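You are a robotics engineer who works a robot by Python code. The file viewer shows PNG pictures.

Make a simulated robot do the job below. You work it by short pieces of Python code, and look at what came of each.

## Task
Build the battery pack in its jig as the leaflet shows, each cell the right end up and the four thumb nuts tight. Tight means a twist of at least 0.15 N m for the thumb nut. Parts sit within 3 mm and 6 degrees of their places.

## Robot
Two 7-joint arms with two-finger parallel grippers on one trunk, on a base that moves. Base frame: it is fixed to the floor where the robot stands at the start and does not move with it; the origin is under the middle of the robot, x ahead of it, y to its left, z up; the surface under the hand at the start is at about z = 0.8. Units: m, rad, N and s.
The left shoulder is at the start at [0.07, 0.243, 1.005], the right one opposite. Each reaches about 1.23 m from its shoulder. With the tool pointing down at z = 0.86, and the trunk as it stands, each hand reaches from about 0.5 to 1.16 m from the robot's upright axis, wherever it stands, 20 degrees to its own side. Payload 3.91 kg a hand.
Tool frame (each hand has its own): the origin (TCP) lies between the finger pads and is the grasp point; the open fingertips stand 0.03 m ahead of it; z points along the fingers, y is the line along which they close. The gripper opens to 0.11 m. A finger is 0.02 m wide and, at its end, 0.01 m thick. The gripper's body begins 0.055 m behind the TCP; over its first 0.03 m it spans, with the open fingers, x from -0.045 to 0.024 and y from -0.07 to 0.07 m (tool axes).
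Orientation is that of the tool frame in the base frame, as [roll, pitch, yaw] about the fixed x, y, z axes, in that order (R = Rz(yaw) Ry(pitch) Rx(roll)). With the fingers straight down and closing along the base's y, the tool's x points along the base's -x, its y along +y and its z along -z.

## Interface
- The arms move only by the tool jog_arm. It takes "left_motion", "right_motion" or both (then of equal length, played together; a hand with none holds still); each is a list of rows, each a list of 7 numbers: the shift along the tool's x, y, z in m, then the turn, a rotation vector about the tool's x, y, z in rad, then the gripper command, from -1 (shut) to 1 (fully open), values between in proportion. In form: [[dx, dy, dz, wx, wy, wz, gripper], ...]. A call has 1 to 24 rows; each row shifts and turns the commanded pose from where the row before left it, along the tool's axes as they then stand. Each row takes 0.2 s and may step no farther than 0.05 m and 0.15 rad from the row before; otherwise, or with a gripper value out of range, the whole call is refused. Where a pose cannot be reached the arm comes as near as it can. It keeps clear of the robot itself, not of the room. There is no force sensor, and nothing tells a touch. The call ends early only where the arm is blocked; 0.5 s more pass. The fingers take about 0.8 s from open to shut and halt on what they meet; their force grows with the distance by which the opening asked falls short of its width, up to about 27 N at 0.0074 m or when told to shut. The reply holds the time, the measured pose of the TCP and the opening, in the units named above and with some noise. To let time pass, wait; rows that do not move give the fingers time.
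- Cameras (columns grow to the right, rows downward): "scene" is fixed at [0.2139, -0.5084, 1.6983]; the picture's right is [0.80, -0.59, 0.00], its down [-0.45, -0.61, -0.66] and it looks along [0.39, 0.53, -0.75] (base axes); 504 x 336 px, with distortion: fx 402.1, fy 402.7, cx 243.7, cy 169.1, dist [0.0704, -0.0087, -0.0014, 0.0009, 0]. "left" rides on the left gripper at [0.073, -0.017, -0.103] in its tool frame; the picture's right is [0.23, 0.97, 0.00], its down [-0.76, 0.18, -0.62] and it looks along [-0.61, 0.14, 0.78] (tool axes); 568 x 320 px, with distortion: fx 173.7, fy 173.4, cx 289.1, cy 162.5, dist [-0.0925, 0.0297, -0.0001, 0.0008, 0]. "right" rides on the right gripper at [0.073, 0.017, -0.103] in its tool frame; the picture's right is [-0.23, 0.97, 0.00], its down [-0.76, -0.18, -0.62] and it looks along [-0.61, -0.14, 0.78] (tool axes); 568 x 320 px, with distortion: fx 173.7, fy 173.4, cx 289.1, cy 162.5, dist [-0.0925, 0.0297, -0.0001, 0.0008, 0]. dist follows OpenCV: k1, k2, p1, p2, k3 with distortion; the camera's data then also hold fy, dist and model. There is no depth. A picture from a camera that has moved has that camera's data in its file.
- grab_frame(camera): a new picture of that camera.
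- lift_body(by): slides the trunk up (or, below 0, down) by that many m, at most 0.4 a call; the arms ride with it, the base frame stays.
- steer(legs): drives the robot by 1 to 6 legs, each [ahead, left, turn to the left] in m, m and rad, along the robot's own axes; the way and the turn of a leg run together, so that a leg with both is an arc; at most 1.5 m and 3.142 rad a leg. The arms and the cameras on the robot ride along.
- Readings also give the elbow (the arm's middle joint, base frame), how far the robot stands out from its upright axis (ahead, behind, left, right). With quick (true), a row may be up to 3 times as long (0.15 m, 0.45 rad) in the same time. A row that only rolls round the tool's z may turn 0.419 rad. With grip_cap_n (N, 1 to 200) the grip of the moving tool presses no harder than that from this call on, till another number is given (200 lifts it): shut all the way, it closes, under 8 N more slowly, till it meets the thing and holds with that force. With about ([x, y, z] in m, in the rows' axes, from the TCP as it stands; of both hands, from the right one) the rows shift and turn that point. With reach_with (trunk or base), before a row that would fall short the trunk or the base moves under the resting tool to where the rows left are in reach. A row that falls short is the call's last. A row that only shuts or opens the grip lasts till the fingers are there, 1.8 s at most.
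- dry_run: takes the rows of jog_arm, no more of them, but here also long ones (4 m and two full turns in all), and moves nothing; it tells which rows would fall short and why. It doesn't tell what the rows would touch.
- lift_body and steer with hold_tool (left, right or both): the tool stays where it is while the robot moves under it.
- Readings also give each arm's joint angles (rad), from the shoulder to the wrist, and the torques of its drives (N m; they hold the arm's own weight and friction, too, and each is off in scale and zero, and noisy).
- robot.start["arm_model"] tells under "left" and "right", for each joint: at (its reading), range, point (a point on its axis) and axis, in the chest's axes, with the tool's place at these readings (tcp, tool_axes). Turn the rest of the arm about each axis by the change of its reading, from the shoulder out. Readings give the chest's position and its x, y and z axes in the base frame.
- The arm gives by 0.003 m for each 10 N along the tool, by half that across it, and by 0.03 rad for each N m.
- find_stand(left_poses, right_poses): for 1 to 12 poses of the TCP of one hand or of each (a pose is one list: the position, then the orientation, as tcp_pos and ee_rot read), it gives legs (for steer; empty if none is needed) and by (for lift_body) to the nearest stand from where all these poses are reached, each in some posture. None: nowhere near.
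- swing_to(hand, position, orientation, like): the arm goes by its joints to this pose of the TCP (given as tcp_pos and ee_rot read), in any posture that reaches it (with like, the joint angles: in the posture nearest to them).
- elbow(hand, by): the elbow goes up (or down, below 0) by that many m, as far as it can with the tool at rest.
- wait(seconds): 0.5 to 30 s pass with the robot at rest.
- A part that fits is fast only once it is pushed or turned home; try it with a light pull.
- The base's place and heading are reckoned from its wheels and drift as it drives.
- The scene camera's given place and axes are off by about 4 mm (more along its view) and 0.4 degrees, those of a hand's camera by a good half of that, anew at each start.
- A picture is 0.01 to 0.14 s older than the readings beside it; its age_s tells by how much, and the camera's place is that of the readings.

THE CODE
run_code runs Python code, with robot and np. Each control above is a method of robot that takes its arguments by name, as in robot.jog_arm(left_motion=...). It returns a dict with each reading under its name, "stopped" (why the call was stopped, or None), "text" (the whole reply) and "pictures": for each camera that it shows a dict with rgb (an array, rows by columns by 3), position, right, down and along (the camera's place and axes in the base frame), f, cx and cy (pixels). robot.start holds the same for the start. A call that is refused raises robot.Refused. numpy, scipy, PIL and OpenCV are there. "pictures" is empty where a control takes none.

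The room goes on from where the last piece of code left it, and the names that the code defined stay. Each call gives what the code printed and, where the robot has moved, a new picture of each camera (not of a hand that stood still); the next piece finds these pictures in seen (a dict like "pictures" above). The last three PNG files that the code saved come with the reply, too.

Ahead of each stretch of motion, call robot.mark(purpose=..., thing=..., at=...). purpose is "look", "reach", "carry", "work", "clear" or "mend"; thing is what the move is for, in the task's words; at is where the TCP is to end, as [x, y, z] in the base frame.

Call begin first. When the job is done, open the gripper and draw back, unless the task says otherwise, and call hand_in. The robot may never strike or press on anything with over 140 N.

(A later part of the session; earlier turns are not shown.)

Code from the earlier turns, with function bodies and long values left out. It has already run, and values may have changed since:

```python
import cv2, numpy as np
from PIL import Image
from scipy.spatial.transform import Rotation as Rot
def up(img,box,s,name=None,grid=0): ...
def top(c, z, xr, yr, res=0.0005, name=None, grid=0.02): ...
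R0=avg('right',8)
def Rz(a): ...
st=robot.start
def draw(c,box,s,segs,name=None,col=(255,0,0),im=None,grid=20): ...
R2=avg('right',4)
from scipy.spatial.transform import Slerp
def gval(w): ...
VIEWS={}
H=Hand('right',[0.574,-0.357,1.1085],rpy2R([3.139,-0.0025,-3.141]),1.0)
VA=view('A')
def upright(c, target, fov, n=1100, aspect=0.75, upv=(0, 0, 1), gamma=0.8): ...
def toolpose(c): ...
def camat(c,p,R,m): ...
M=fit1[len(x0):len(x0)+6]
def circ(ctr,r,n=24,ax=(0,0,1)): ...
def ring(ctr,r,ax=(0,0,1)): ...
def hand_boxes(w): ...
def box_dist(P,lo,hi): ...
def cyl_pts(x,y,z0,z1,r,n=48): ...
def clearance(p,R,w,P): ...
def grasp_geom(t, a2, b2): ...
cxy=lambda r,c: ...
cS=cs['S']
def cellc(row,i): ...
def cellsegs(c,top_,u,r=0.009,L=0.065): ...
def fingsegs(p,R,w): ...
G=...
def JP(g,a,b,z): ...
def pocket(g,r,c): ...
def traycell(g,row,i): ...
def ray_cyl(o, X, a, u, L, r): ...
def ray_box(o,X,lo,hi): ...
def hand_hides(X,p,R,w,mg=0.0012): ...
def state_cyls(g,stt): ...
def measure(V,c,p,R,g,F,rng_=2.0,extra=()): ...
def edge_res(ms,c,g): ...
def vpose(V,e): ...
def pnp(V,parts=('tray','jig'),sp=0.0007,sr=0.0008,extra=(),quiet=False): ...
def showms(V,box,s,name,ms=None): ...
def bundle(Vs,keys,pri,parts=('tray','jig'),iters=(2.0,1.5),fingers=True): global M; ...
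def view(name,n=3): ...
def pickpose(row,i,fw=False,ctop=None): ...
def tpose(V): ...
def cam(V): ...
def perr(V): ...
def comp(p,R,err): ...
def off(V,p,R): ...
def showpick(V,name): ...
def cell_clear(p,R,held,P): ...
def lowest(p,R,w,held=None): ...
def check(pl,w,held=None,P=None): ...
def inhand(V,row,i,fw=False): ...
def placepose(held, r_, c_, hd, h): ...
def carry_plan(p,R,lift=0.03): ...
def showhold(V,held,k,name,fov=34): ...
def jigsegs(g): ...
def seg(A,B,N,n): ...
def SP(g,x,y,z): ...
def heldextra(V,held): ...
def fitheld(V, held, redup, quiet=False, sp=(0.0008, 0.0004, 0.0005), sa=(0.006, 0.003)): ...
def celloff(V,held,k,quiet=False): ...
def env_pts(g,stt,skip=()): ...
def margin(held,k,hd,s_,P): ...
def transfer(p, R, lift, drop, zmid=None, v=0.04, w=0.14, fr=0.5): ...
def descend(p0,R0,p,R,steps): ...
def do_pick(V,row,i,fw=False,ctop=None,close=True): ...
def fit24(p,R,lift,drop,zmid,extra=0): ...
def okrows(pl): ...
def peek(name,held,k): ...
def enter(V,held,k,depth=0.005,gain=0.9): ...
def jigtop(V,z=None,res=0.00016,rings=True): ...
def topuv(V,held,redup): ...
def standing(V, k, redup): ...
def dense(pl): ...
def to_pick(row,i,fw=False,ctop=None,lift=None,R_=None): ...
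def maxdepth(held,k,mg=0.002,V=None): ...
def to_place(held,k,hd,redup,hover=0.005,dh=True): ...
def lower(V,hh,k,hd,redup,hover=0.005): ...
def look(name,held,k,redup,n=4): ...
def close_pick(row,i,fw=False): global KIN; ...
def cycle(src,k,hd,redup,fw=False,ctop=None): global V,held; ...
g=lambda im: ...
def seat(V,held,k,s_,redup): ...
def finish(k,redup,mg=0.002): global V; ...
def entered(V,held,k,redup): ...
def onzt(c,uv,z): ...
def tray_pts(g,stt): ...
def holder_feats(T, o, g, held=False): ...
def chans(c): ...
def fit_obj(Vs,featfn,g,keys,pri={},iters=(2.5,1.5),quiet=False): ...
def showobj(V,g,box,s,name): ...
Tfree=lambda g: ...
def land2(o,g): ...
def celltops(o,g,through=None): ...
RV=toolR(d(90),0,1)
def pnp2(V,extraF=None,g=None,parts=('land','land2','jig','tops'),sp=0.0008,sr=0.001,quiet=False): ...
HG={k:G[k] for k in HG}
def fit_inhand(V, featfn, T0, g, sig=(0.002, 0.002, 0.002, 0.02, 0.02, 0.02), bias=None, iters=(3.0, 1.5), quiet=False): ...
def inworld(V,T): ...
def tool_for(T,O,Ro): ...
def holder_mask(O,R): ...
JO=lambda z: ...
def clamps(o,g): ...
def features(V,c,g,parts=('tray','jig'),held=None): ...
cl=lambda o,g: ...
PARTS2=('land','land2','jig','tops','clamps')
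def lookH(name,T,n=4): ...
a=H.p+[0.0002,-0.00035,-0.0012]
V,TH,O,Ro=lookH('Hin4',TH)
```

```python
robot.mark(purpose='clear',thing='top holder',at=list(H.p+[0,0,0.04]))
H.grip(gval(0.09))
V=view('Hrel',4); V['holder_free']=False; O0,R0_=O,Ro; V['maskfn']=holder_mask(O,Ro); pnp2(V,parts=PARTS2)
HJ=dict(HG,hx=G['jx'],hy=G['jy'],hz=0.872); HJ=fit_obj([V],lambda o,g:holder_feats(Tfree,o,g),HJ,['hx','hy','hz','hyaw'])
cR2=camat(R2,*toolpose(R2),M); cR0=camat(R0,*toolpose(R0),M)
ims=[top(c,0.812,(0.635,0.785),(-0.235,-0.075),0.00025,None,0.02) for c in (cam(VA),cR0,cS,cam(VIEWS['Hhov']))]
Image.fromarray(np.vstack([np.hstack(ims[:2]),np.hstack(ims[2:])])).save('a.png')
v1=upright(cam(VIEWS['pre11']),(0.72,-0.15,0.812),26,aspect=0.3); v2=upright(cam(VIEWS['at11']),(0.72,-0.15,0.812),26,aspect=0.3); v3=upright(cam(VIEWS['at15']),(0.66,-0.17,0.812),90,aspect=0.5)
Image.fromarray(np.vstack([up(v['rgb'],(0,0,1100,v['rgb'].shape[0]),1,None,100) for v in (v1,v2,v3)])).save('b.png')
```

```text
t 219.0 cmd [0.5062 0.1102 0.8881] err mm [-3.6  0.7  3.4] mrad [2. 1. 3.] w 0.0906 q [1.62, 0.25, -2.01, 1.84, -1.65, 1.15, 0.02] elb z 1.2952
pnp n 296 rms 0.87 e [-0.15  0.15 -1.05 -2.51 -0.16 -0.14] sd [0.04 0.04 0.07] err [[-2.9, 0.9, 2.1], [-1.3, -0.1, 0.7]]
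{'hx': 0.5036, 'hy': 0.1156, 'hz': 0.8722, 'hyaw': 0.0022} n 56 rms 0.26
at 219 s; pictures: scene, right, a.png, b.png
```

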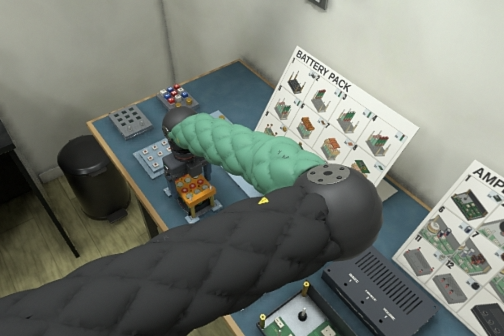

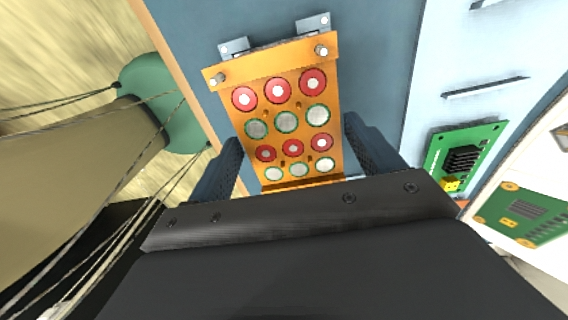

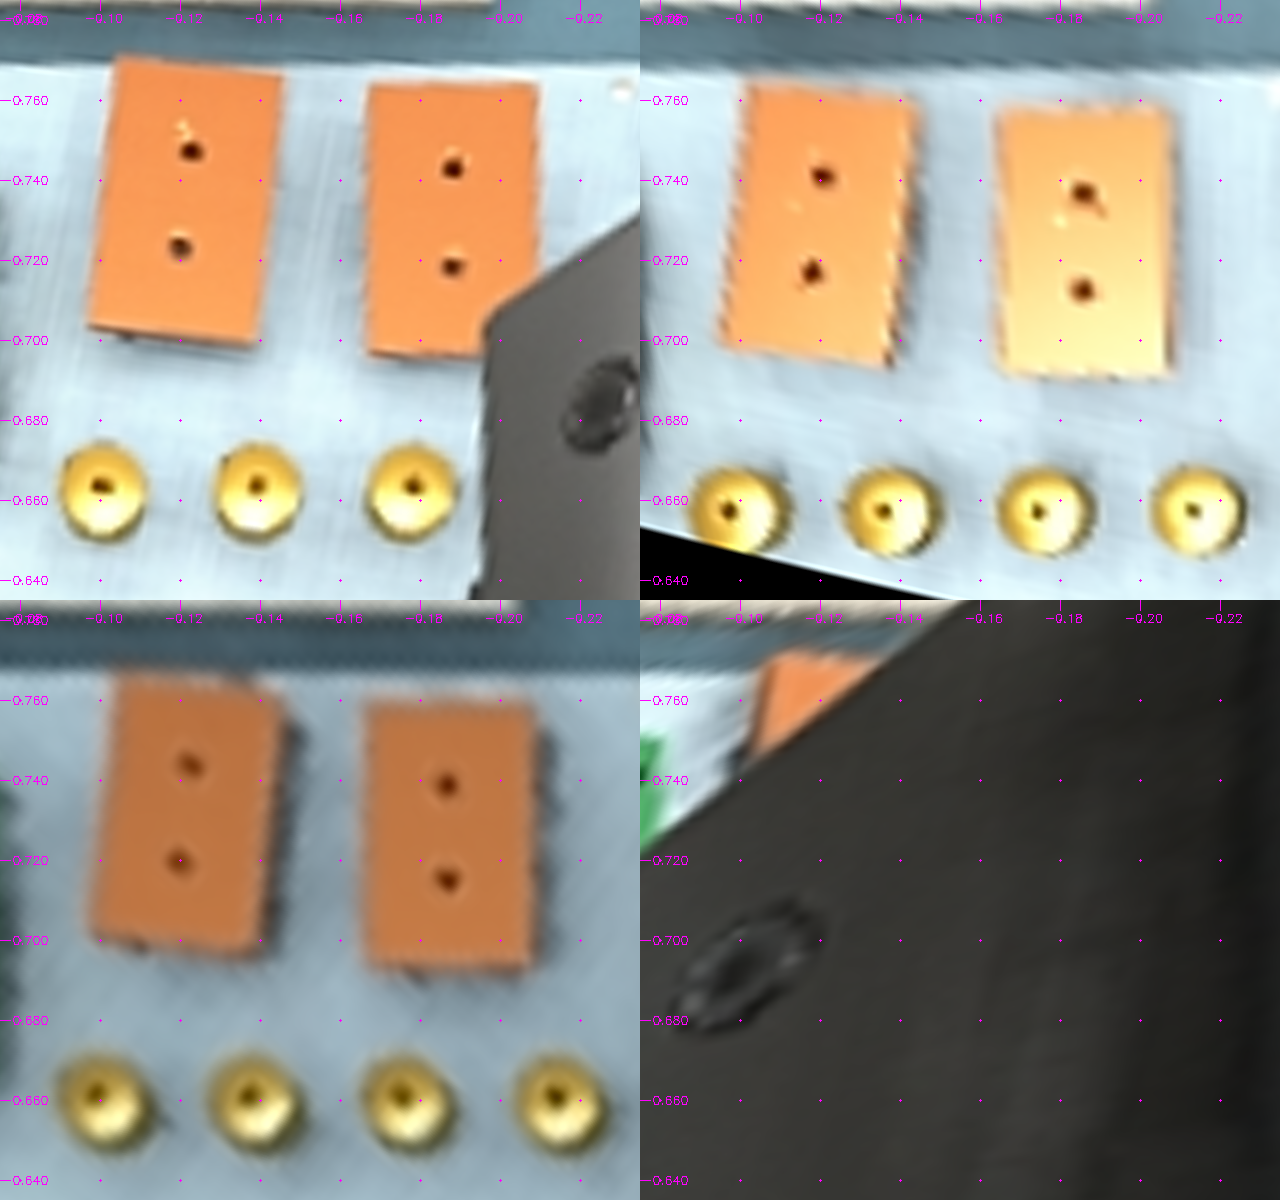

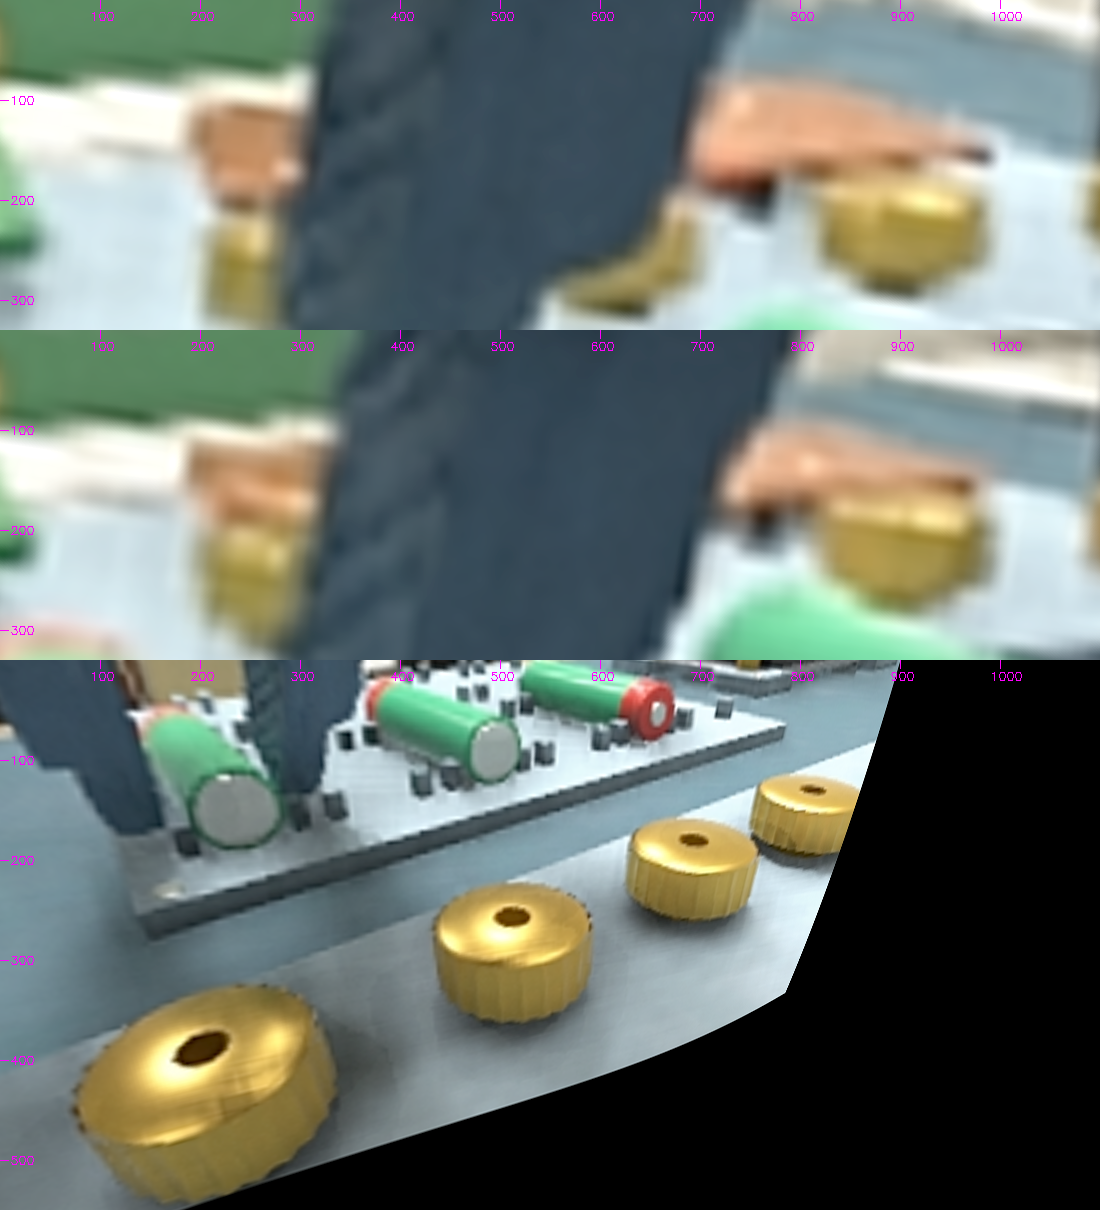

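```python
src22 = r'''
def plate_feats(T,o,g,hx,hy,holes,rk,edge_ch,edge_chk,hole_ch,hole_chk,thk):
    F=[]; O,R=T(g); ol=(o-O)@R
    def W(g,X): O,R=T(g); return X[0]@R.T+O,X[1]@R.T,X[2]@R.T
    for h in holes:
        F.append(dict(fn=lambda g,o,h=h:W(g,circ(np.array([h[0],h[1],0]),g[rk],14)),ch=hole_ch,sign=1,bias=None,own=None,chk=hole_chk,sd=0.35,span=1.5))
    for s in (1,-1):
        z=-thk if s*ol[0]>g[hx] else 0.0
        F.append(dict(fn=lambda g,o,s=s,z=z:W(g,seg(np.array([s*g[hx],-g[hy]+0.002,z]),np.array([s*g[hx],g[hy]-0.002,z]),(s,0,0),int(g0hy/0.0015))),ch=edge_ch,sign=-1,bias='b_pl',own=None,chk=edge_chk,sd=0.45))
        z=-thk if s*ol[1]>g[hy] else 0.0
        F.append(dict(fn=lambda g,o,s=s,z=z:W(g,seg(np.array([-g[hx]+0.002,s*g[hy],z]),np.array([g[hx]-0.002,s*g[hy],z]),(0,s,0),22)),ch=edge_ch,sign=-1,bias='b_pl',own=None,chk=edge_chk,sd=0.45))
    return F
g0hy=0.027
_chans1=chans
def chans(c):
    ch=_chans1(c)
    if 'rb' not in ch: ch['rb']=ch['R']-ch['B']
    return ch
def bus_feats(T,o,g):
    return plate_feats(T,o,g,'uhx','uhy',[(0.012,0),(-0.012,0)],'urh','rb',lambda i,o:(i>50)&(o<0.3*i),'R',lambda i,o:(o>150)&(i<0.8*o),0.0015)
Tb=lambda g:(np.array([g['ux'],g['uy'],g['uz']]),Rz(g['uyaw']))
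'''
open('lib22.py','w').write(src22); exec(src22)
B1=dict(ux=0.729,uy=-0.121,uz=0.8178,uyaw=-0.105,uhx=0.033,uhy=0.021,urh=0.0022,b_pl=0.0); B2=dict(B1,ux=0.725,uy=-0.186,uyaw=-0.01)
R0['r']=st; R0['st']=VA['st']; R0['cmd']=VA['cmd']; R0['e']=np.zeros(6)
pnp2(R0,parts=('land2',),sp=0.002,sr=0.001)
B1=fit_obj([VA,R0],lambda o,g:bus_feats(Tb,o,g),B1,['ux','uy','uz','uyaw','uhx','uhy','urh'],iters=(3,2,1.5))
B2=fit_obj([VA,R0],lambda o,g:bus_feats(Tb,o,g),B2,['ux','uy','uz','uyaw','uhx','uhy','urh'],iters=(3,2,1.5))
def busgrip(B): return np.array([B['ux'],B['uy'],B['uz']-0.0045+0.03]),Rz(B['uyaw'])@RV
pg,Rg=busgrip(B1); ERRV=[np.array([-0.002,0.0003,0.0015]),np.array([0.001,-0.001,0.002])]
pc,Rc=comp(pg+[0,0,0.025],Rg,ERRV)
pl=transfer(pc,Rc,0.945-H.p[2],0.025,0.945); pl+=descend(*pl[-1],pc,Rc,[0.017,0.008])
ws=np.interp(np.arange(len(pl)),[0,3,len(pl)-4,len(pl)],[0.09,0.09,0.076,0.076])
print(len(pl),np.round([a for a,b in pl],3).tolist()); print(H.dry(pl))
```

```text
pnp n 4 rms 0.30 e [ 2.93  0.   -0.05 -0.   -0.13 -0.07] sd [0.44 2.   2.  ] err [[196.4, -227.1, 138.5], [-447.6, -450.8, 1523.8]]
{'ux': 0.7316, 'uy': -0.1217, 'uz': 0.8169, 'uyaw': -0.1075, 'uhx': 0.0331, 'uhy': 0.021, 'urh': 0.0023} n 216 rms 0.64
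{'ux': 0.7266, 'uy': -0.1879, 'uz': 0.8174, 'uyaw': -0.0024, 'uhx': 0.0332, 'uhy': 0.0216, 'urh': 0.0023} n 137 rms 0.41
13 [[0.506, 0.11, 0.91], [0.509, 0.107, 0.945], [0.536, 0.079, 0.945], [0.564, 0.051, 0.945], [0.591, 0.023, 0.945], [0.619, -0.005, 0.945], [0.646, -0.033, 0.941], [0.672, -0.06, 0.931], [0.698, -0.086, 0.916], [0.723, -0.111, 0.899], [0.734, -0.122, 0.891], [0.734, -0.122, 0.874], [0.734, -0.122, 0.866]]
every row is in reach
at 219 s; pictures: scene
```

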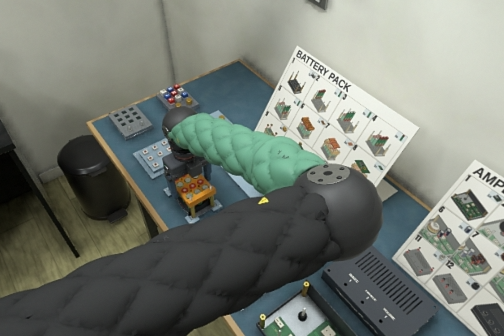

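```python
robot.mark(purpose='reach',thing='busbar 1',at=list(pg))
H.run(pl,gs=[gval(w_) for w_ in ws])
V=view('B1pre',4); pnp2(V,parts=('land2','clamps','jig'))
B1=fit_obj([V,VA],lambda o,g:bus_feats(Tb,o,g),B1,['ux','uy','uz','uyaw','uhx','uhy','urh'],iters=(3,2,1.5))
B2=fit_obj([V,VA],lambda o,g:bus_feats(Tb,o,g),B2,['ux','uy','uz','uyaw'],iters=(3,2,1.5))
B1v=fit_obj([V],lambda o,g:bus_feats(Tb,o,g),B1,['ux','uy','uz','uyaw'],iters=(2,1.5))
pg,Rg=busgrip(B1v); print(off(V,pg+[0,0,0.025],Rg)); showobj(V,B1v,(150,0,450,210),4,'a.png')
```

```text
t 222.2 cmd [ 0.7336 -0.122   0.8659] err mm [-2.6  0.5  2.2] mrad [-0. -1.  3.] w 0.0764 q [1.56, 0.5, -1.99, 1.45, -1.54, 1.14, -0.52] elb z 1.2733
pnp n 108 rms 0.41 e [-0.07  0.58  0.    1.51  0.59  0.12] sd [0.24 0.23 0.43] err [[-2.2, 0.5, 1.9], [2.1, -0.7, 2.2]]
{'ux': 0.7321, 'uy': -0.1212, 'uz': 0.8163, 'uyaw': -0.1099, 'uhx': 0.0332, 'uhy': 0.0209, 'urh': 0.0024} n 216 rms 0.52
{'ux': 0.7276, 'uy': -0.1876, 'uz': 0.8157, 'uyaw': -0.0039} n 105 rms 0.76
{'ux': 0.7321, 'uy': -0.1211, 'uz': 0.8163, 'uyaw': -0.1111} n 108 rms 0.47
off mm [-0.67 -0.46  1.04] mrad [1.1 0.3 3.8]
at 222 s; pictures: scene, right, a.png
```

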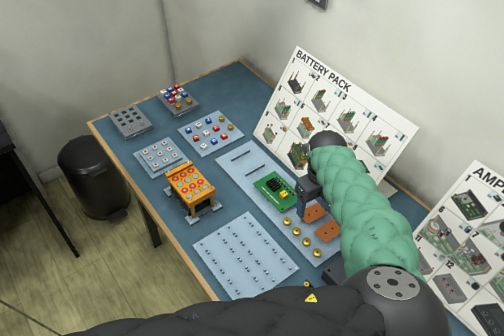

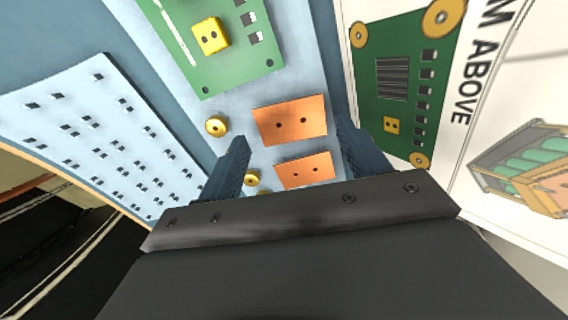

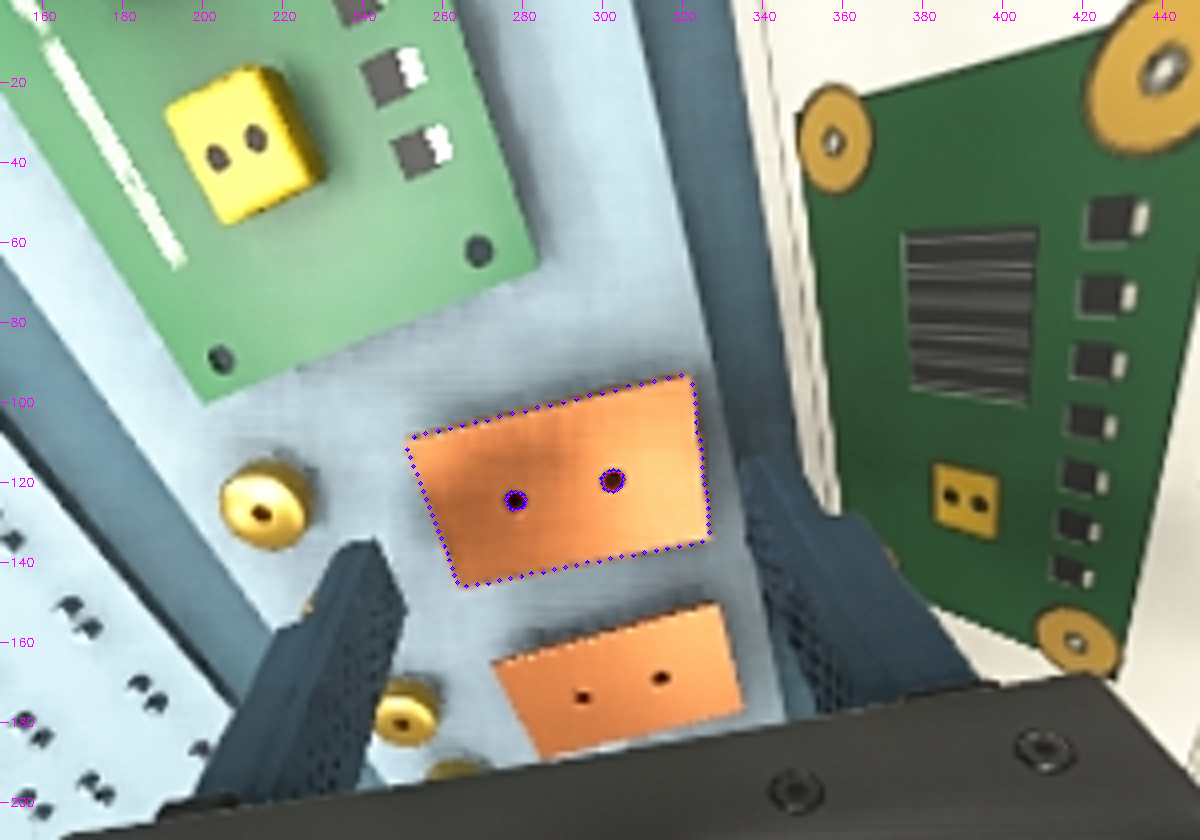

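```python
pc,Rc=comp(pg,Rg,perr(V))
H.run(descend(H.p,H.R,pc,Rc,[0.012,0.01,0.004]),show=False)
H.grip(-1.0)
V=view('B1grip',3); pnp2(V,parts=('land2',))
p,R=tpose(V); O,Ro=Tb(B1v); TB=(R.T@(O-p),R.T@Ro)
TB=fit_inhand(V,bus_feats,TB,B1,sig=(0.002,0.002,0.002,0.01,0.01,0.02)); print(TB)
```

```text
t 224.2 cmd [ 0.7342 -0.1216  0.8398] err mm [-3.7  1.2  1.8] mrad [-3. -3. -4.] w 0.0655 q [1.53, 0.48, -2.0, 1.42, -1.56, 1.12, -0.51] elb z 1.2579
pnp n 88 rms 0.42 e [0.09 0.4  0.24 0.87 0.84 0.54] sd [0.32 0.22 0.45] err [[-2.8, 1.6, 1.3], [-2.9, -2.9, -2.7]]
inhand n 82 rms 0.56 d [-0.99 -0.83 -0.12 -4.56 -9.2   3.69] [] sd [0.1  0.22 0.4  6.78 9.23 5.2 ]
(array([-0.00168171, -0.00030747,  0.0250202 ]), array([[ 8.55893415e-03,  9.99963341e-01, -2.46451958e-04],
       [ 9.99942411e-01, -8.56035025e-03, -6.47257408e-03],
       [-6.47444652e-03, -1.91039430e-04, -9.99979022e-01]]))
at 224 s; pictures: scene, right
```

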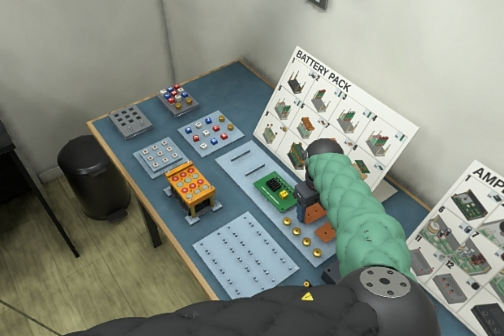

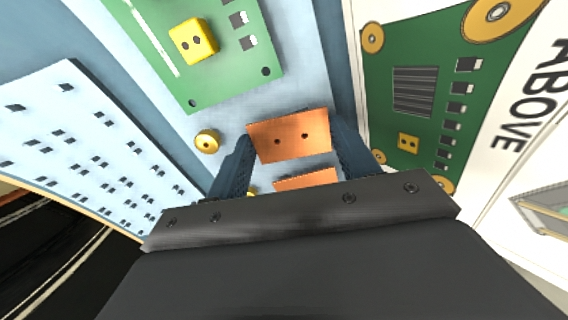

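```python
src23 = r'''
def asm_feats(T,o,g):
    # the holder as it sits on the pack
    F=holder_feats(T,o,g); k=0
    for r_ in range(3):
        for c_ in (1,2,3,4):
            f=F[k]; k+=1
            if c_ in (1,3): f.update(ch='G',bias='b_h1',chk=lambda i,o:(o>90)&(i<0.8*o),span=1.3,sd=0.4)
            else: f.update(ch='rb',bias='b_h2',chk=lambda i,o:(o>80)&(i<0.5*o),span=1.5,sd=0.4)
    return F[:12]+F[16:]
def plate_mask(O,R,hx,hy,z0=-0.003,z1=0.001):
    return lambda o,X:~ray_box((o-O)@R,(X-O)@R,np.array([-hx,-hy,z0]),np.array([hx,hy,z1]))
def andmask(*ms): return lambda o,X:np.all([m(o,X) for m in ms],0)
def masked(F,mf,o,g):
    for f in F:
        m=mf(o,f['fn'](g,o)[0]); f['mask']=m&f['mask'] if 'mask' in f else m
    return F
def fit_asm(V,mf,g,keys=('hx','hy','hyaw','hz','b_h1','b_h2'),pri=None):
    st0=V['st']; V['st']={'tray':set(),'jig':set()}
    pri=dict(hx=(g['hx'],0.0005),hy=(g['hy'],0.0005),hz=(g['hz'],0.0003),hyaw=(g['hyaw'],0.004),b_h1=(0,0.5),b_h2=(0,0.5)) if pri is None else pri
    g=fit_obj([V],lambda o,g:masked(asm_feats(Tfree,o,g),mf,o,{**G,**g}),g,list(keys),pri,iters=(2.0,1.3)); V['st']=st0; return g
def carry_to(pc,Rc,ztop,drop=0.012,lift=0.035):
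    mid=0.5*(H.p+pc); mid[2]=ztop; a=pc.copy(); a[2]=ztop
    b=a+0.25*(np.r_[H.p[:2],ztop]-a)
    sl=Slerp([0,1],Rot.from_matrix([H.R,Rc]))
    pl=H.plan([(H.p+[0,0,lift],H.R),(b,sl(0.9).as_matrix()),(a-[0,0,0.004],Rc)],v=0.036)
    return pl+descend(*pl[-1],pc,Rc,[0.5,0.35,0.15])
'''
open('lib23.py','w').write(src23); exec(src23)
HJ=dict(HG,hx=G['jx']-0.0001,hy=G['jy']-0.0002,hz=0.8722,hyaw=0.0,b_h1=0.0,b_h2=0.0)
HJ=fit_asm(VIEWS['Hrel'],lambda o,X:np.ones(len(X),bool),HJ); showobj(VIEWS['Hrel'],HJ,(190,20,370,200),6,'b.png')
def busplace(side,ztop): O,R=Tfree(HJ); return O+R@[0,side*0.024,ztop-O[2]],R
pt_,Rt=tool_for(TB,*busplace(-1,0.888)); ERRV=[np.array([-0.0025,0.001,0.002]),np.array([0.001,-0.001,0.001])]
pc,Rc=comp(pt_,Rt,ERRV); pl=carry_to(pc,Rc,0.942); print(np.round([a for a,b in pl],3).tolist()); t=H.dry(pl); print(t); assert 'every' in t
robot.mark(purpose='carry',thing='busbar 1',at=list(tool_for(TB,*busplace(-1,0.878))[0]))
H.run(pl)
def lookB(name,T,side,B,others=()):
    global HJ
    V=view(name,4); T=fit_inhand(V,bus_feats,T,B,sig=(0.001,0.001,0.0007,0.006,0.006,0.01))
    pm=andmask(plate_mask(*inworld(V,T),0.0345,0.0225),*others); V['maskfn']=andmask(pm,holder_mask(*Tfree(HJ))); pnp2(V,parts=PARTS2)
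    hj=fit_asm(V,pm,HJ); V['hj']=hj
    O,Ro=inworld(V,T); Oh,Rh=Tfree(hj); o=O-(Oh+Rh@[0,side*0.024,0]); w=Rot.from_matrix(Ro@Rh.T).as_rotvec()
    print('busbar off mm',(o[:2]*1e3).round(2),'top z %.4f'%O[2],'rot mrad',(w*1e3).round(1),V['r']['right_joint torques']); V['off']=o; V['w']=w
    return V,T
V,TB=lookB('B1hov',TB,-1,B1); showobj(V,V['hj'],(170,0,400,200),6,'a.png')
```

```text
{'hx': 0.5035, 'hy': 0.116, 'hyaw': 0.0021, 'hz': 0.872, 'b_h1': 0.0243, 'b_h2': -0.1888} n 343 rms 0.52
[[0.734, -0.122, 0.858], [0.729, -0.117, 0.89], [0.709, -0.098, 0.907], [0.686, -0.076, 0.918], [0.662, -0.054, 0.926], [0.638, -0.031, 0.933], [0.614, -0.009, 0.937], [0.59, 0.014, 0.941], [0.566, 0.037, 0.942], [0.542, 0.06, 0.942], [0.517, 0.082, 0.94], [0.507, 0.093, 0.938], [0.507, 0.093, 0.925], [0.507, 0.093, 0.915], [0.507, 0.093, 0.911]]
every row is in reach
t 227.7 cmd [0.5066 0.0927 0.911 ] err mm [-2.6  1.   1.2] mrad [-2. -3.  1.] w 0.0655 q [1.61, 0.3, -1.97, 1.87, -1.66, 1.19, 0.01] elb z 1.2987
inhand n 21 rms 0.83 d [-0.1   0.14  0.25 -1.23  0.82 -2.87] [] sd [0.16 0.34 0.53 6.11 5.83 7.26]
pnp n 201 rms 0.93 e [-0.23 -0.08 -0.19 -0.62  1.06  1.01] sd [0.07 0.06 0.1 ] err [[-3.0, 1.0, 1.7], [-3.0, -1.8, 1.3]]
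{'hx': 0.5036, 'hy': 0.116, 'hyaw': 0.0032, 'hz': 0.872, 'b_h1': 0.022, 'b_h2': -0.2582} n 205 rms 0.35
busbar off mm [-0.69  0.  ] top z 0.8879 rot mrad [-5.2 -0.  -3.8] [46.57, 0.79, 18.53, 0.28, 0.12, 0.05, -0.05]
at 228 s; pictures: scene, right, b.png, a.png
```

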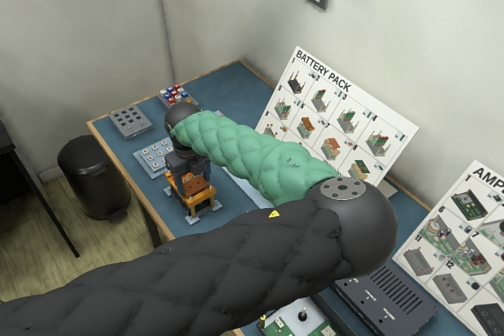

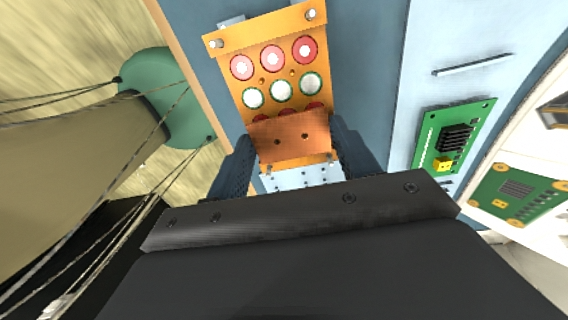

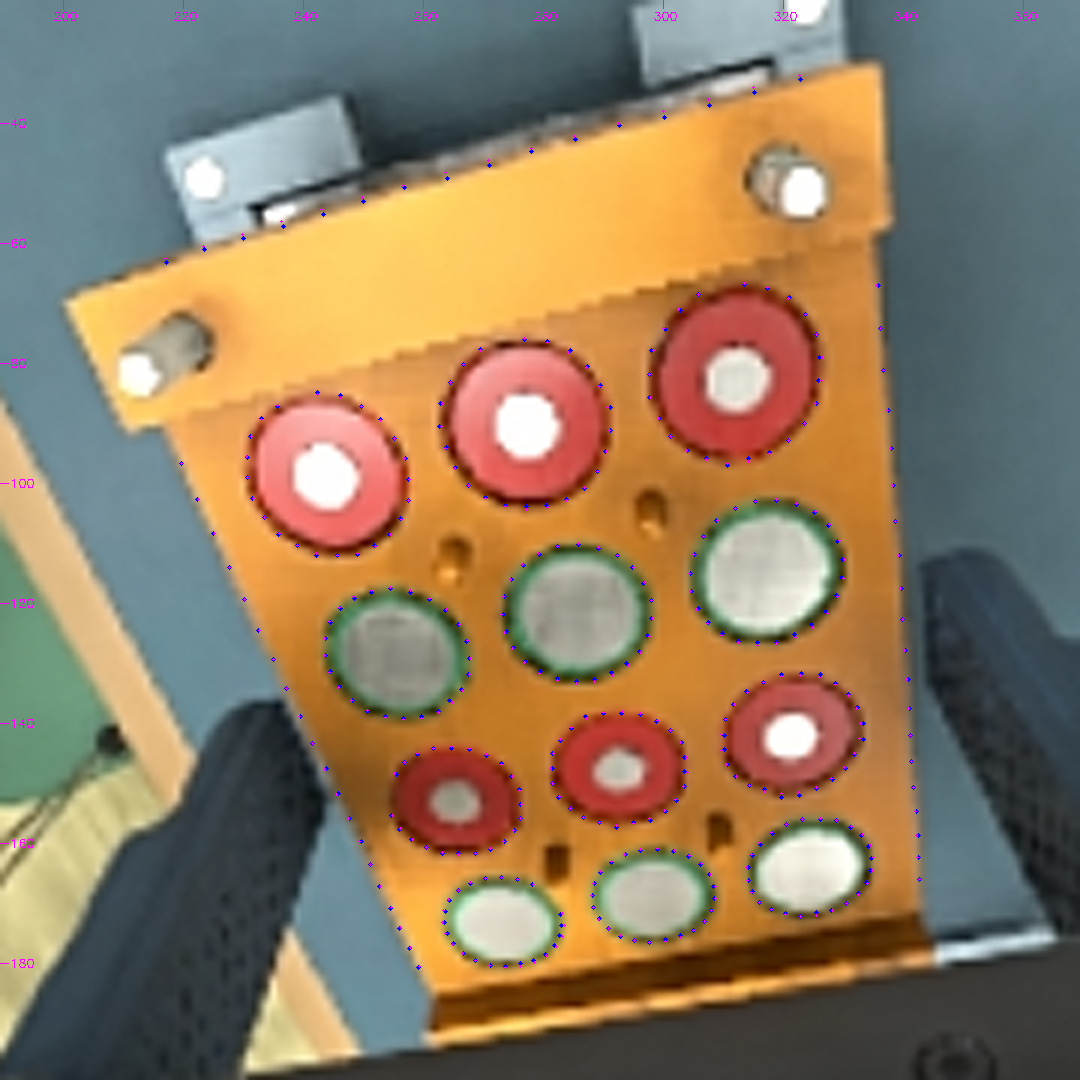

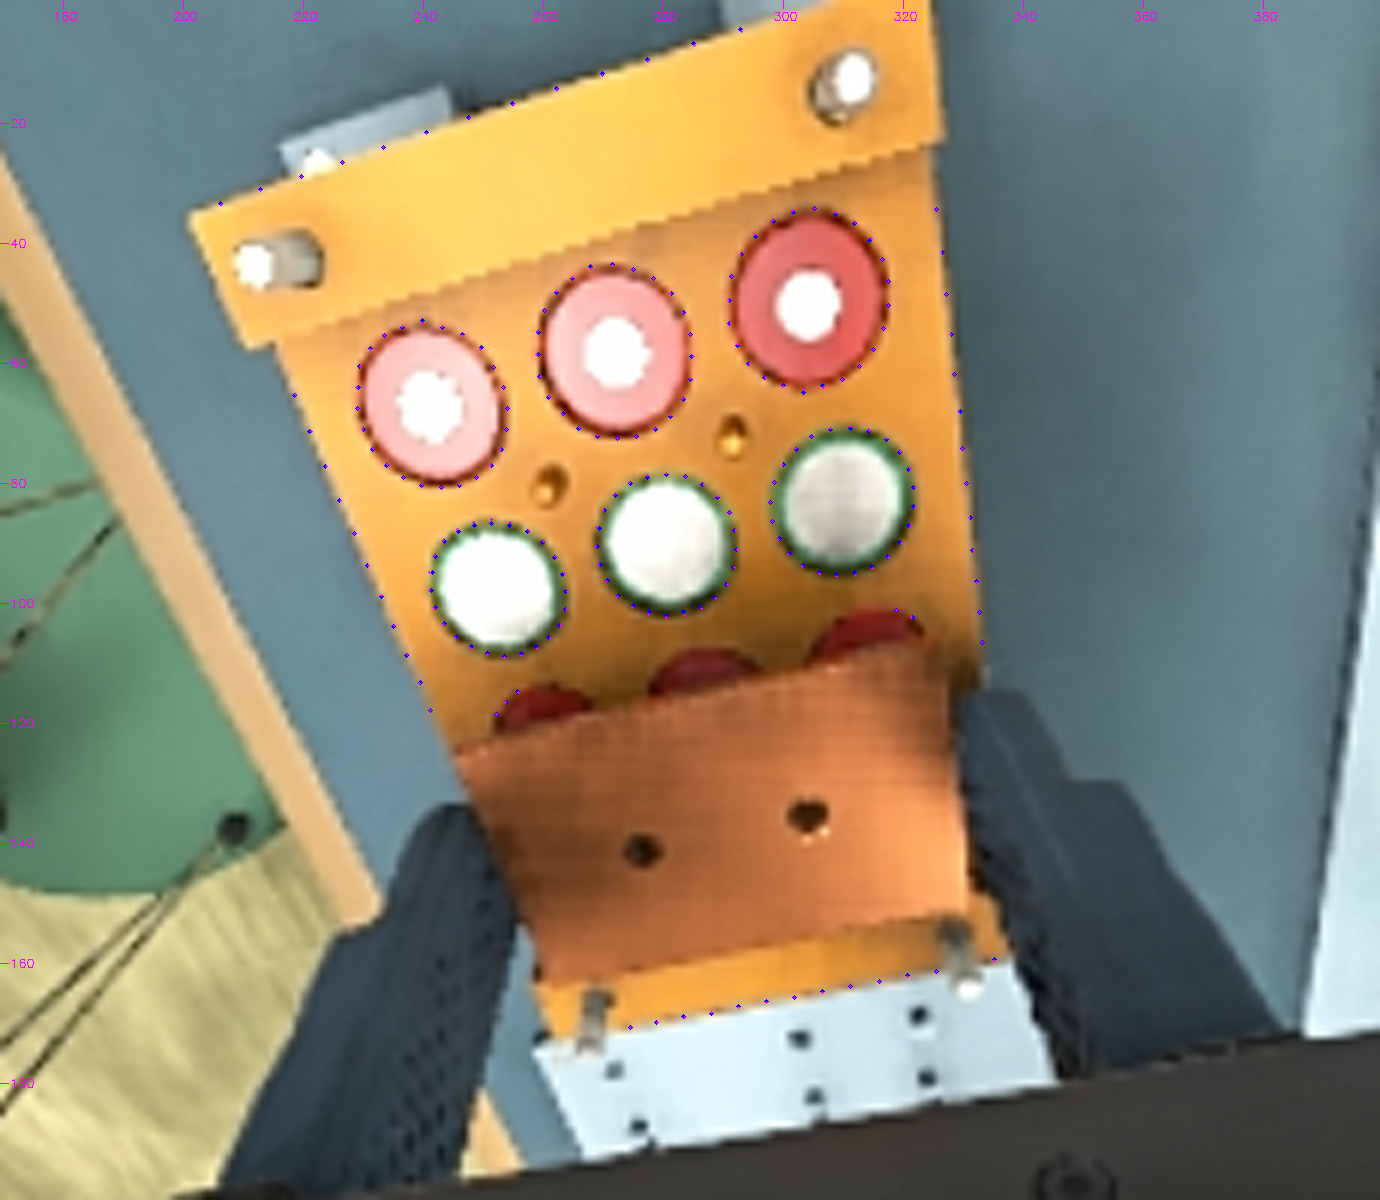

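```python
o=V['off']; O,Ro=inworld(V,TB); a=H.p+[-0.85*o[0],-0.85*o[1],-0.003]; dz=O[2]-0.8775-0.003
H.run([(a,H.R)]+descend(a,H.R,a-[0,0,dz],H.R,[0.003,0.0025,0.002]))
V,TB2=lookB('B1in',TB,-1,B1); up(V['rgb'],(230,90,350,190),10,'a.png',10)
```

```text
t 228.8 cmd [0.5072 0.0927 0.9006] err mm [-2.4  1.4  2.6] mrad [-2. -5.  1.] w 0.0655 q [1.6, 0.3, -1.98, 1.86, -1.67, 1.19, 0.02] elb z 1.2913
inhand n 28 rms 0.90 d [ 0.13 -0.15  0.22 -1.43  0.91  7.28] [] sd [0.18 0.39 0.62 5.91 5.92 8.3 ]
pnp n 181 rms 0.96 e [-1.12  0.76  0.29 -0.49  1.54 -0.04] sd [0.07 0.05 0.11] err [[-2.9, 1.5, 1.7], [-2.8, -3.6, 0.5]]
{'hx': 0.5035, 'hy': 0.1164, 'hyaw': 0.003, 'hz': 0.8719, 'b_h1': 0.0339, 'b_h2': -0.2659} n 199 rms 0.50
busbar off mm [0.33 0.03] top z 0.8778 rot mrad [-6.5 -0.9  3. ] [46.66, 0.09, 17.99, 0.61, 0.15, 0.09, -0.02]
at 229 s; pictures: scene, right, a.png
```

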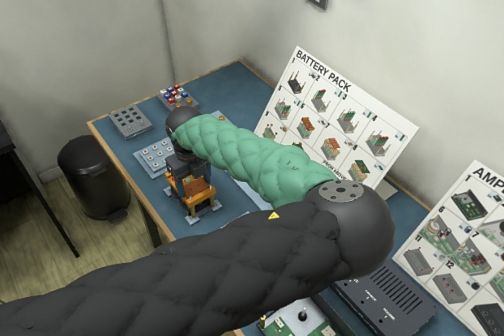

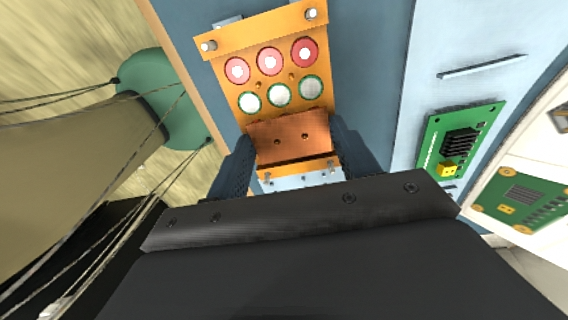

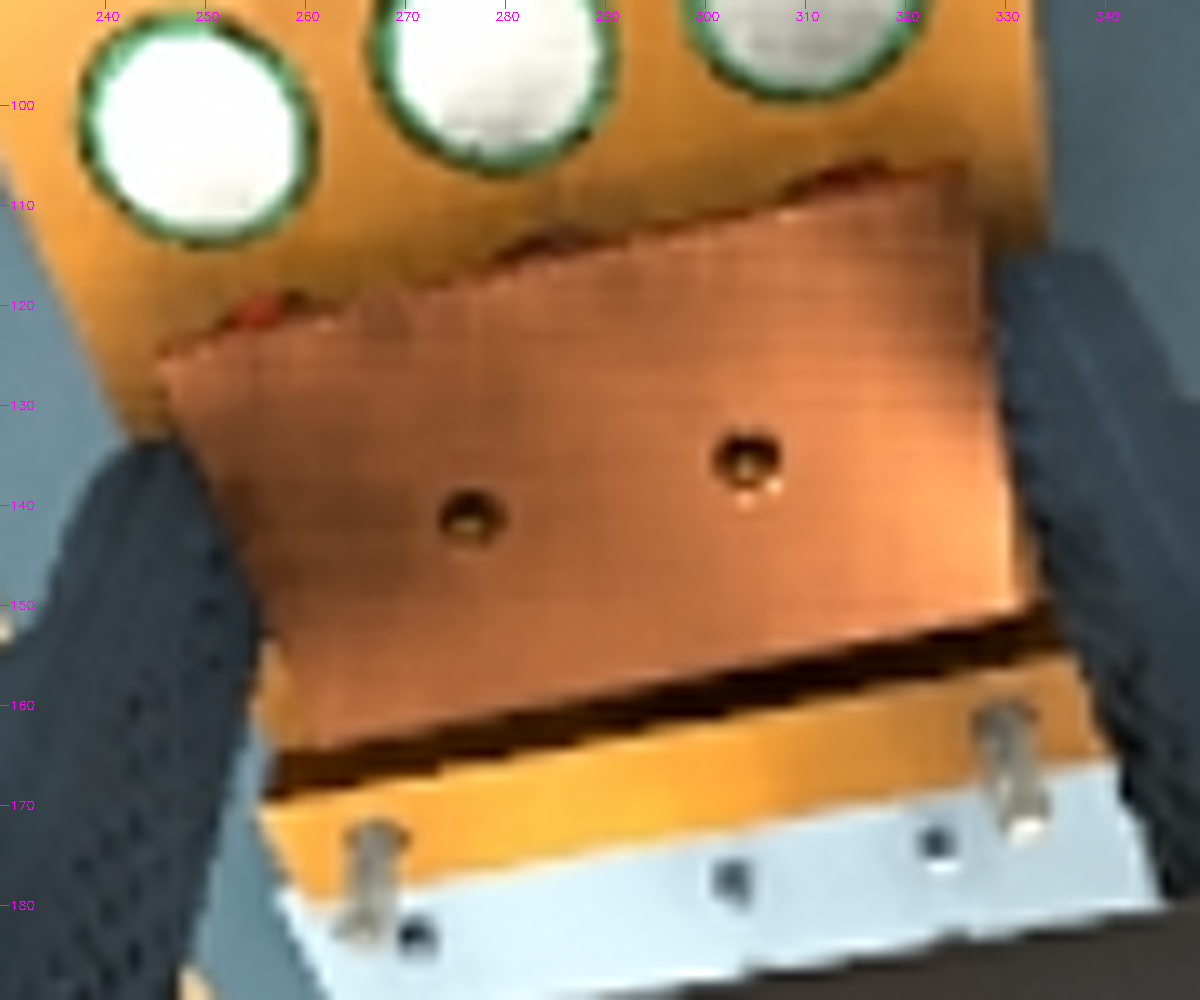

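```python
robot.mark(purpose='clear',thing='busbar 1',at=list(H.p+[0,0,0.03]))
H.grip(gval(0.075))
V=view('B1rel',4); m1=plate_mask(*busplace(-1,0.875),0.0345,0.0225); V['maskfn']=andmask(m1,holder_mask(*Tfree(HJ))); pnp2(V,parts=PARTS2)
up(V['rgb'],(230,90,350,190),10,'a.png',10)
c=cam(V); im=up(V['rgb'],(230,90,350,190),10,None,10); O,R=busplace(-1,0.8746)
draw(c,(230,90,350,190),10,[ring(O+R@[s_*0.012,0,0],0.0023) for s_ in (1,-1)]+[np.array([O+R@[a*0.033,b*0.021,0] for a,b in ((1,1),(1,-1),(-1,-1),(-1,1),(1,1))])],'a.png',im=im,col=(0,255,255))
B2.update(uz=0.8163,uhx=0.0332,uhy=0.0209,ux=0.7272,uy=-0.1875)
pg,Rg=busgrip(B2); ERRV=[np.array([-0.0026,0.0005,0.0017]),np.array([0.0,-0.002,0.0])]
pc,Rc=comp(pg+[0,0,0.025],Rg,ERRV)
pl=transfer(pc,Rc,0.942-H.p[2],0.025,0.945); pl+=descend(*pl[-1],pc,Rc,[0.017,0.008]); print(np.round([a for a,b in pl],3).tolist()); t=H.dry(pl); print(t); assert 'every' in t
robot.mark(purpose='reach',thing='busbar 2',at=list(pg))
H.run(pl)
V=view('B2pre',4); pnp2(V,parts=('land2','clamps','jig'))
B2v=fit_obj([V],lambda o,g:bus_feats(Tb,o,g),B2,['ux','uy','uz','uyaw'],iters=(3,2,1.5))
pg,Rg=busgrip(B2v); print(off(V,pg+[0,0,0.025],Rg)); showobj(V,B2v,(150,0,450,210),3,'b.png')
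```

```text
t 229.6 cmd [0.5072 0.0927 0.9006] err mm [-2.5  0.9  2.6] mrad [-2. -5.  1.] w 0.0743 q [1.6, 0.3, -1.98, 1.86, -1.67, 1.19, 0.02] elb z 1.2913
pnp n 185 rms 1.01 e [-1.11  0.76  0.34 -0.76  1.08  0.56] sd [0.07 0.05 0.1 ] err [[-3.0, 1.0, 1.7], [-3.2, -4.6, 1.3]]
[[0.507, 0.093, 0.921], [0.517, 0.08, 0.943], [0.54, 0.051, 0.944], [0.563, 0.022, 0.945], [0.587, -0.008, 0.945], [0.61, -0.037, 0.945], [0.633, -0.066, 0.944], [0.656, -0.095, 0.937], [0.678, -0.122, 0.926], [0.699, -0.15, 0.913], [0.72, -0.176, 0.897], [0.73, -0.188, 0.89], [0.73, -0.188, 0.873], [0.73, -0.188, 0.865]]
every row is in reach
t 233.4 cmd [ 0.7298 -0.188   0.8651] err mm [-3.   0.1  4.6] mrad [-4.  5.  2.] w 0.0744 q [1.57, 0.59, -1.99, 1.48, -1.54, 1.14, -0.68] elb z 1.2743
pnp n 61 rms 0.39 e [ 0.44  0.   -0.97 -0.07  0.25  0.01] sd [0.23 0.8  0.43] err [[-1.8, 0.2, 2.4], [-1.9, 3.6, 2.5]]
{'ux': 0.7274, 'uy': -0.1867, 'uz': 0.8161, 'uyaw': -0.0018} n 108 rms 0.56
off mm [ 0.53 -1.05  0.9 ] mrad [-1.9  5.6  0.5]
at 233 s; pictures: scene, right, a.png, b.png
```

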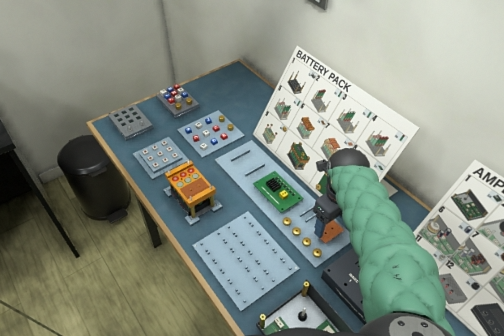

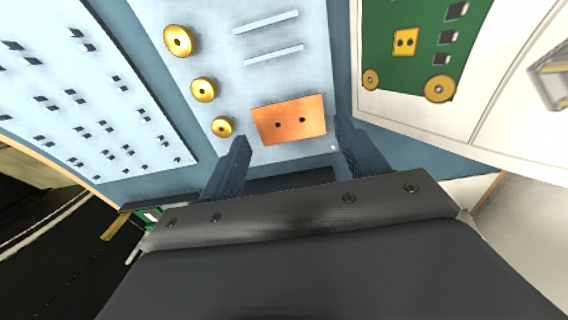

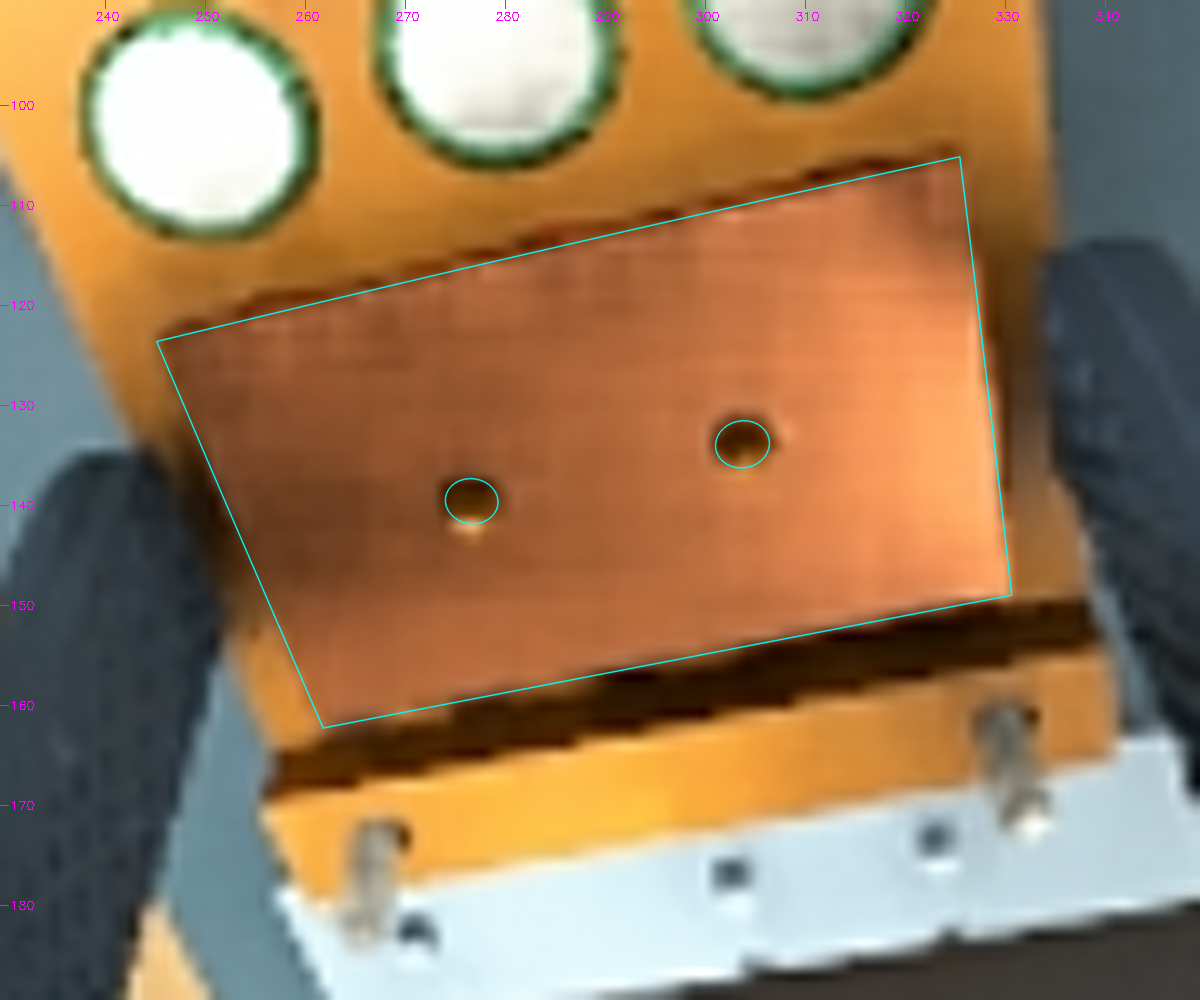

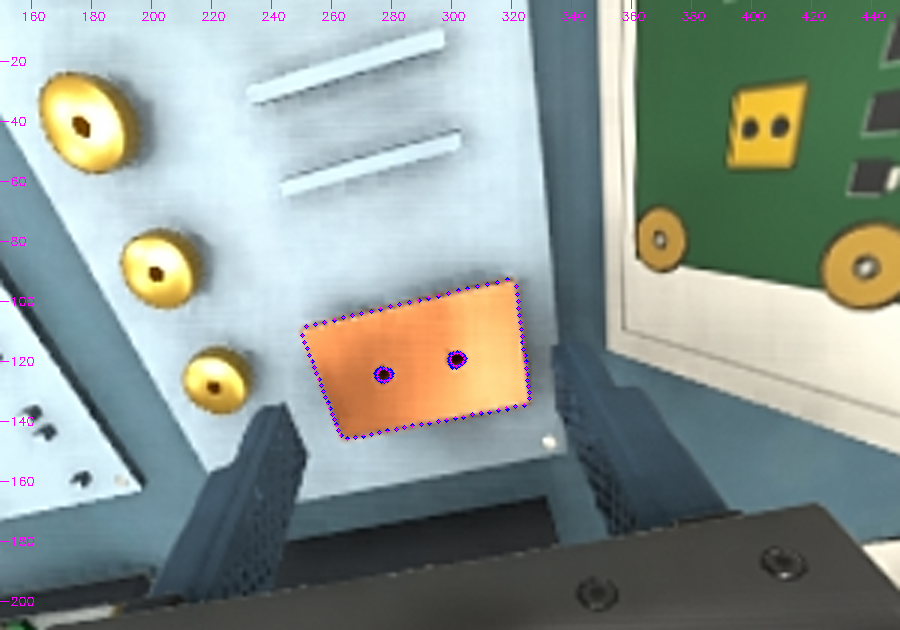

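```python
pc,Rc=comp(pg,Rg,perr(V))
H.run(descend(H.p,H.R,pc,Rc,[0.012,0.01,0.004]),show=False)
H.grip(-1.0)
V=view('B2grip',3); pnp2(V,parts=('land2',)); assert 0.064<V['r']['right_grip_width']<0.067
p,R=tpose(V); O,Ro=Tb(B2v); TB=(R.T@(O-p),R.T@Ro)
TB=fit_inhand(V,bus_feats,TB,B2,sig=(0.002,0.002,0.001,0.005,0.005,0.02)); print(TB[0])
HJ.update(hx=0.50355,hy=0.1161,hyaw=0.0025,hz=0.872)
pt_,Rt=tool_for(TB,*busplace(1,0.888)); ERRV=[np.array([-0.0029,0.0013,0.0017]),np.array([-0.002,-0.002,0.001])]
pc,Rc=comp(pt_,Rt,ERRV); pl=carry_to(pc,Rc,0.942); print(np.round([a for a,b in pl],3).tolist()); t=H.dry(pl); print(t); assert 'every' in t
robot.mark(purpose='carry',thing='busbar 2',at=list(tool_for(TB,*busplace(1,0.878))[0]))
H.run(pl)
V,TB2=lookB('B2hov',TB,1,B2,[m1]); showobj(V,V['hj'],(170,30,400,200),6,'a.png')
O,Ro=inworld(V,TB); print((O-busplace(1,0.888)[0])*1e3)
```

```text
t 235.3 cmd [ 0.7293 -0.187   0.8392] err mm [-1.8  1.8  0.5] mrad [-1.  3.  3.] w 0.0656 q [1.53, 0.58, -2.0, 1.46, -1.57, 1.12, -0.68] elb z 1.2562
pnp n 54 rms 0.37 e [-0.41  0.    0.55 -0.1   0.72  0.08] sd [0.29 0.8  0.45] err [[-3.1, 1.9, 0.8], [-1.1, 3.1, 3.3]]
inhand n 82 rms 0.74 d [-1.49  0.12 -0.21 -1.8  -2.6   0.11] [] sd [0.11 0.19 0.33 4.52 5.32 3.86]
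[-0.00154354 -0.00026855  0.0241216 ]
[[0.729, -0.187, 0.858], [0.724, -0.18, 0.89], [0.707, -0.155, 0.906], [0.689, -0.128, 0.916], [0.67, -0.1, 0.924], [0.651, -0.072, 0.93], [0.632, -0.043, 0.934], [0.612, -0.015, 0.938], [0.593, 0.013, 0.94], [0.574, 0.042, 0.942], [0.554, 0.071, 0.942], [0.535, 0.099, 0.941], [0.515, 0.127, 0.939], [0.507, 0.14, 0.938], [0.507, 0.14, 0.924], [0.507, 0.14, 0.915], [0.507, 0.14, 0.91]]
every row is in reach
t 239.7 cmd [0.5067 0.1403 0.9104] err mm [-2.3 -1.   1.7] mrad [-3.  0. -5.] w 0.0656 q [1.59, 0.22, -1.95, 1.81, -1.65, 1.2, 0.03] elb z 1.2942
inhand n 24 rms 1.22 d [-0.08  0.45  0.71 -2.4   1.95 -3.83] [] sd [0.26 0.44 0.73 6.61 6.28 7.63]
pnp n 119 rms 0.69 e [ 0.34 -0.16 -0.27 -1.01  0.32  0.41] sd [0.11 0.11 0.13] err [[-2.6, -0.5, 1.5], [-2.3, -0.6, -3.8]]
{'hx': 0.5036, 'hy': 0.1162, 'hyaw': 0.0007, 'hz': 0.872, 'b_h1': 0.0, 'b_h2': 0.0} n 27 rms 0.29
busbar off mm [ 0.13 -1.37] top z 0.8885 rot mrad [-2.7  3.3 -6.8] [47.34, 0.87, 18.72, 0.45, 0.14, 0.06, -0.02]
[ 0.30328507 -1.75603295 -0.23699364]
at 240 s; pictures: scene, right, a.png
```

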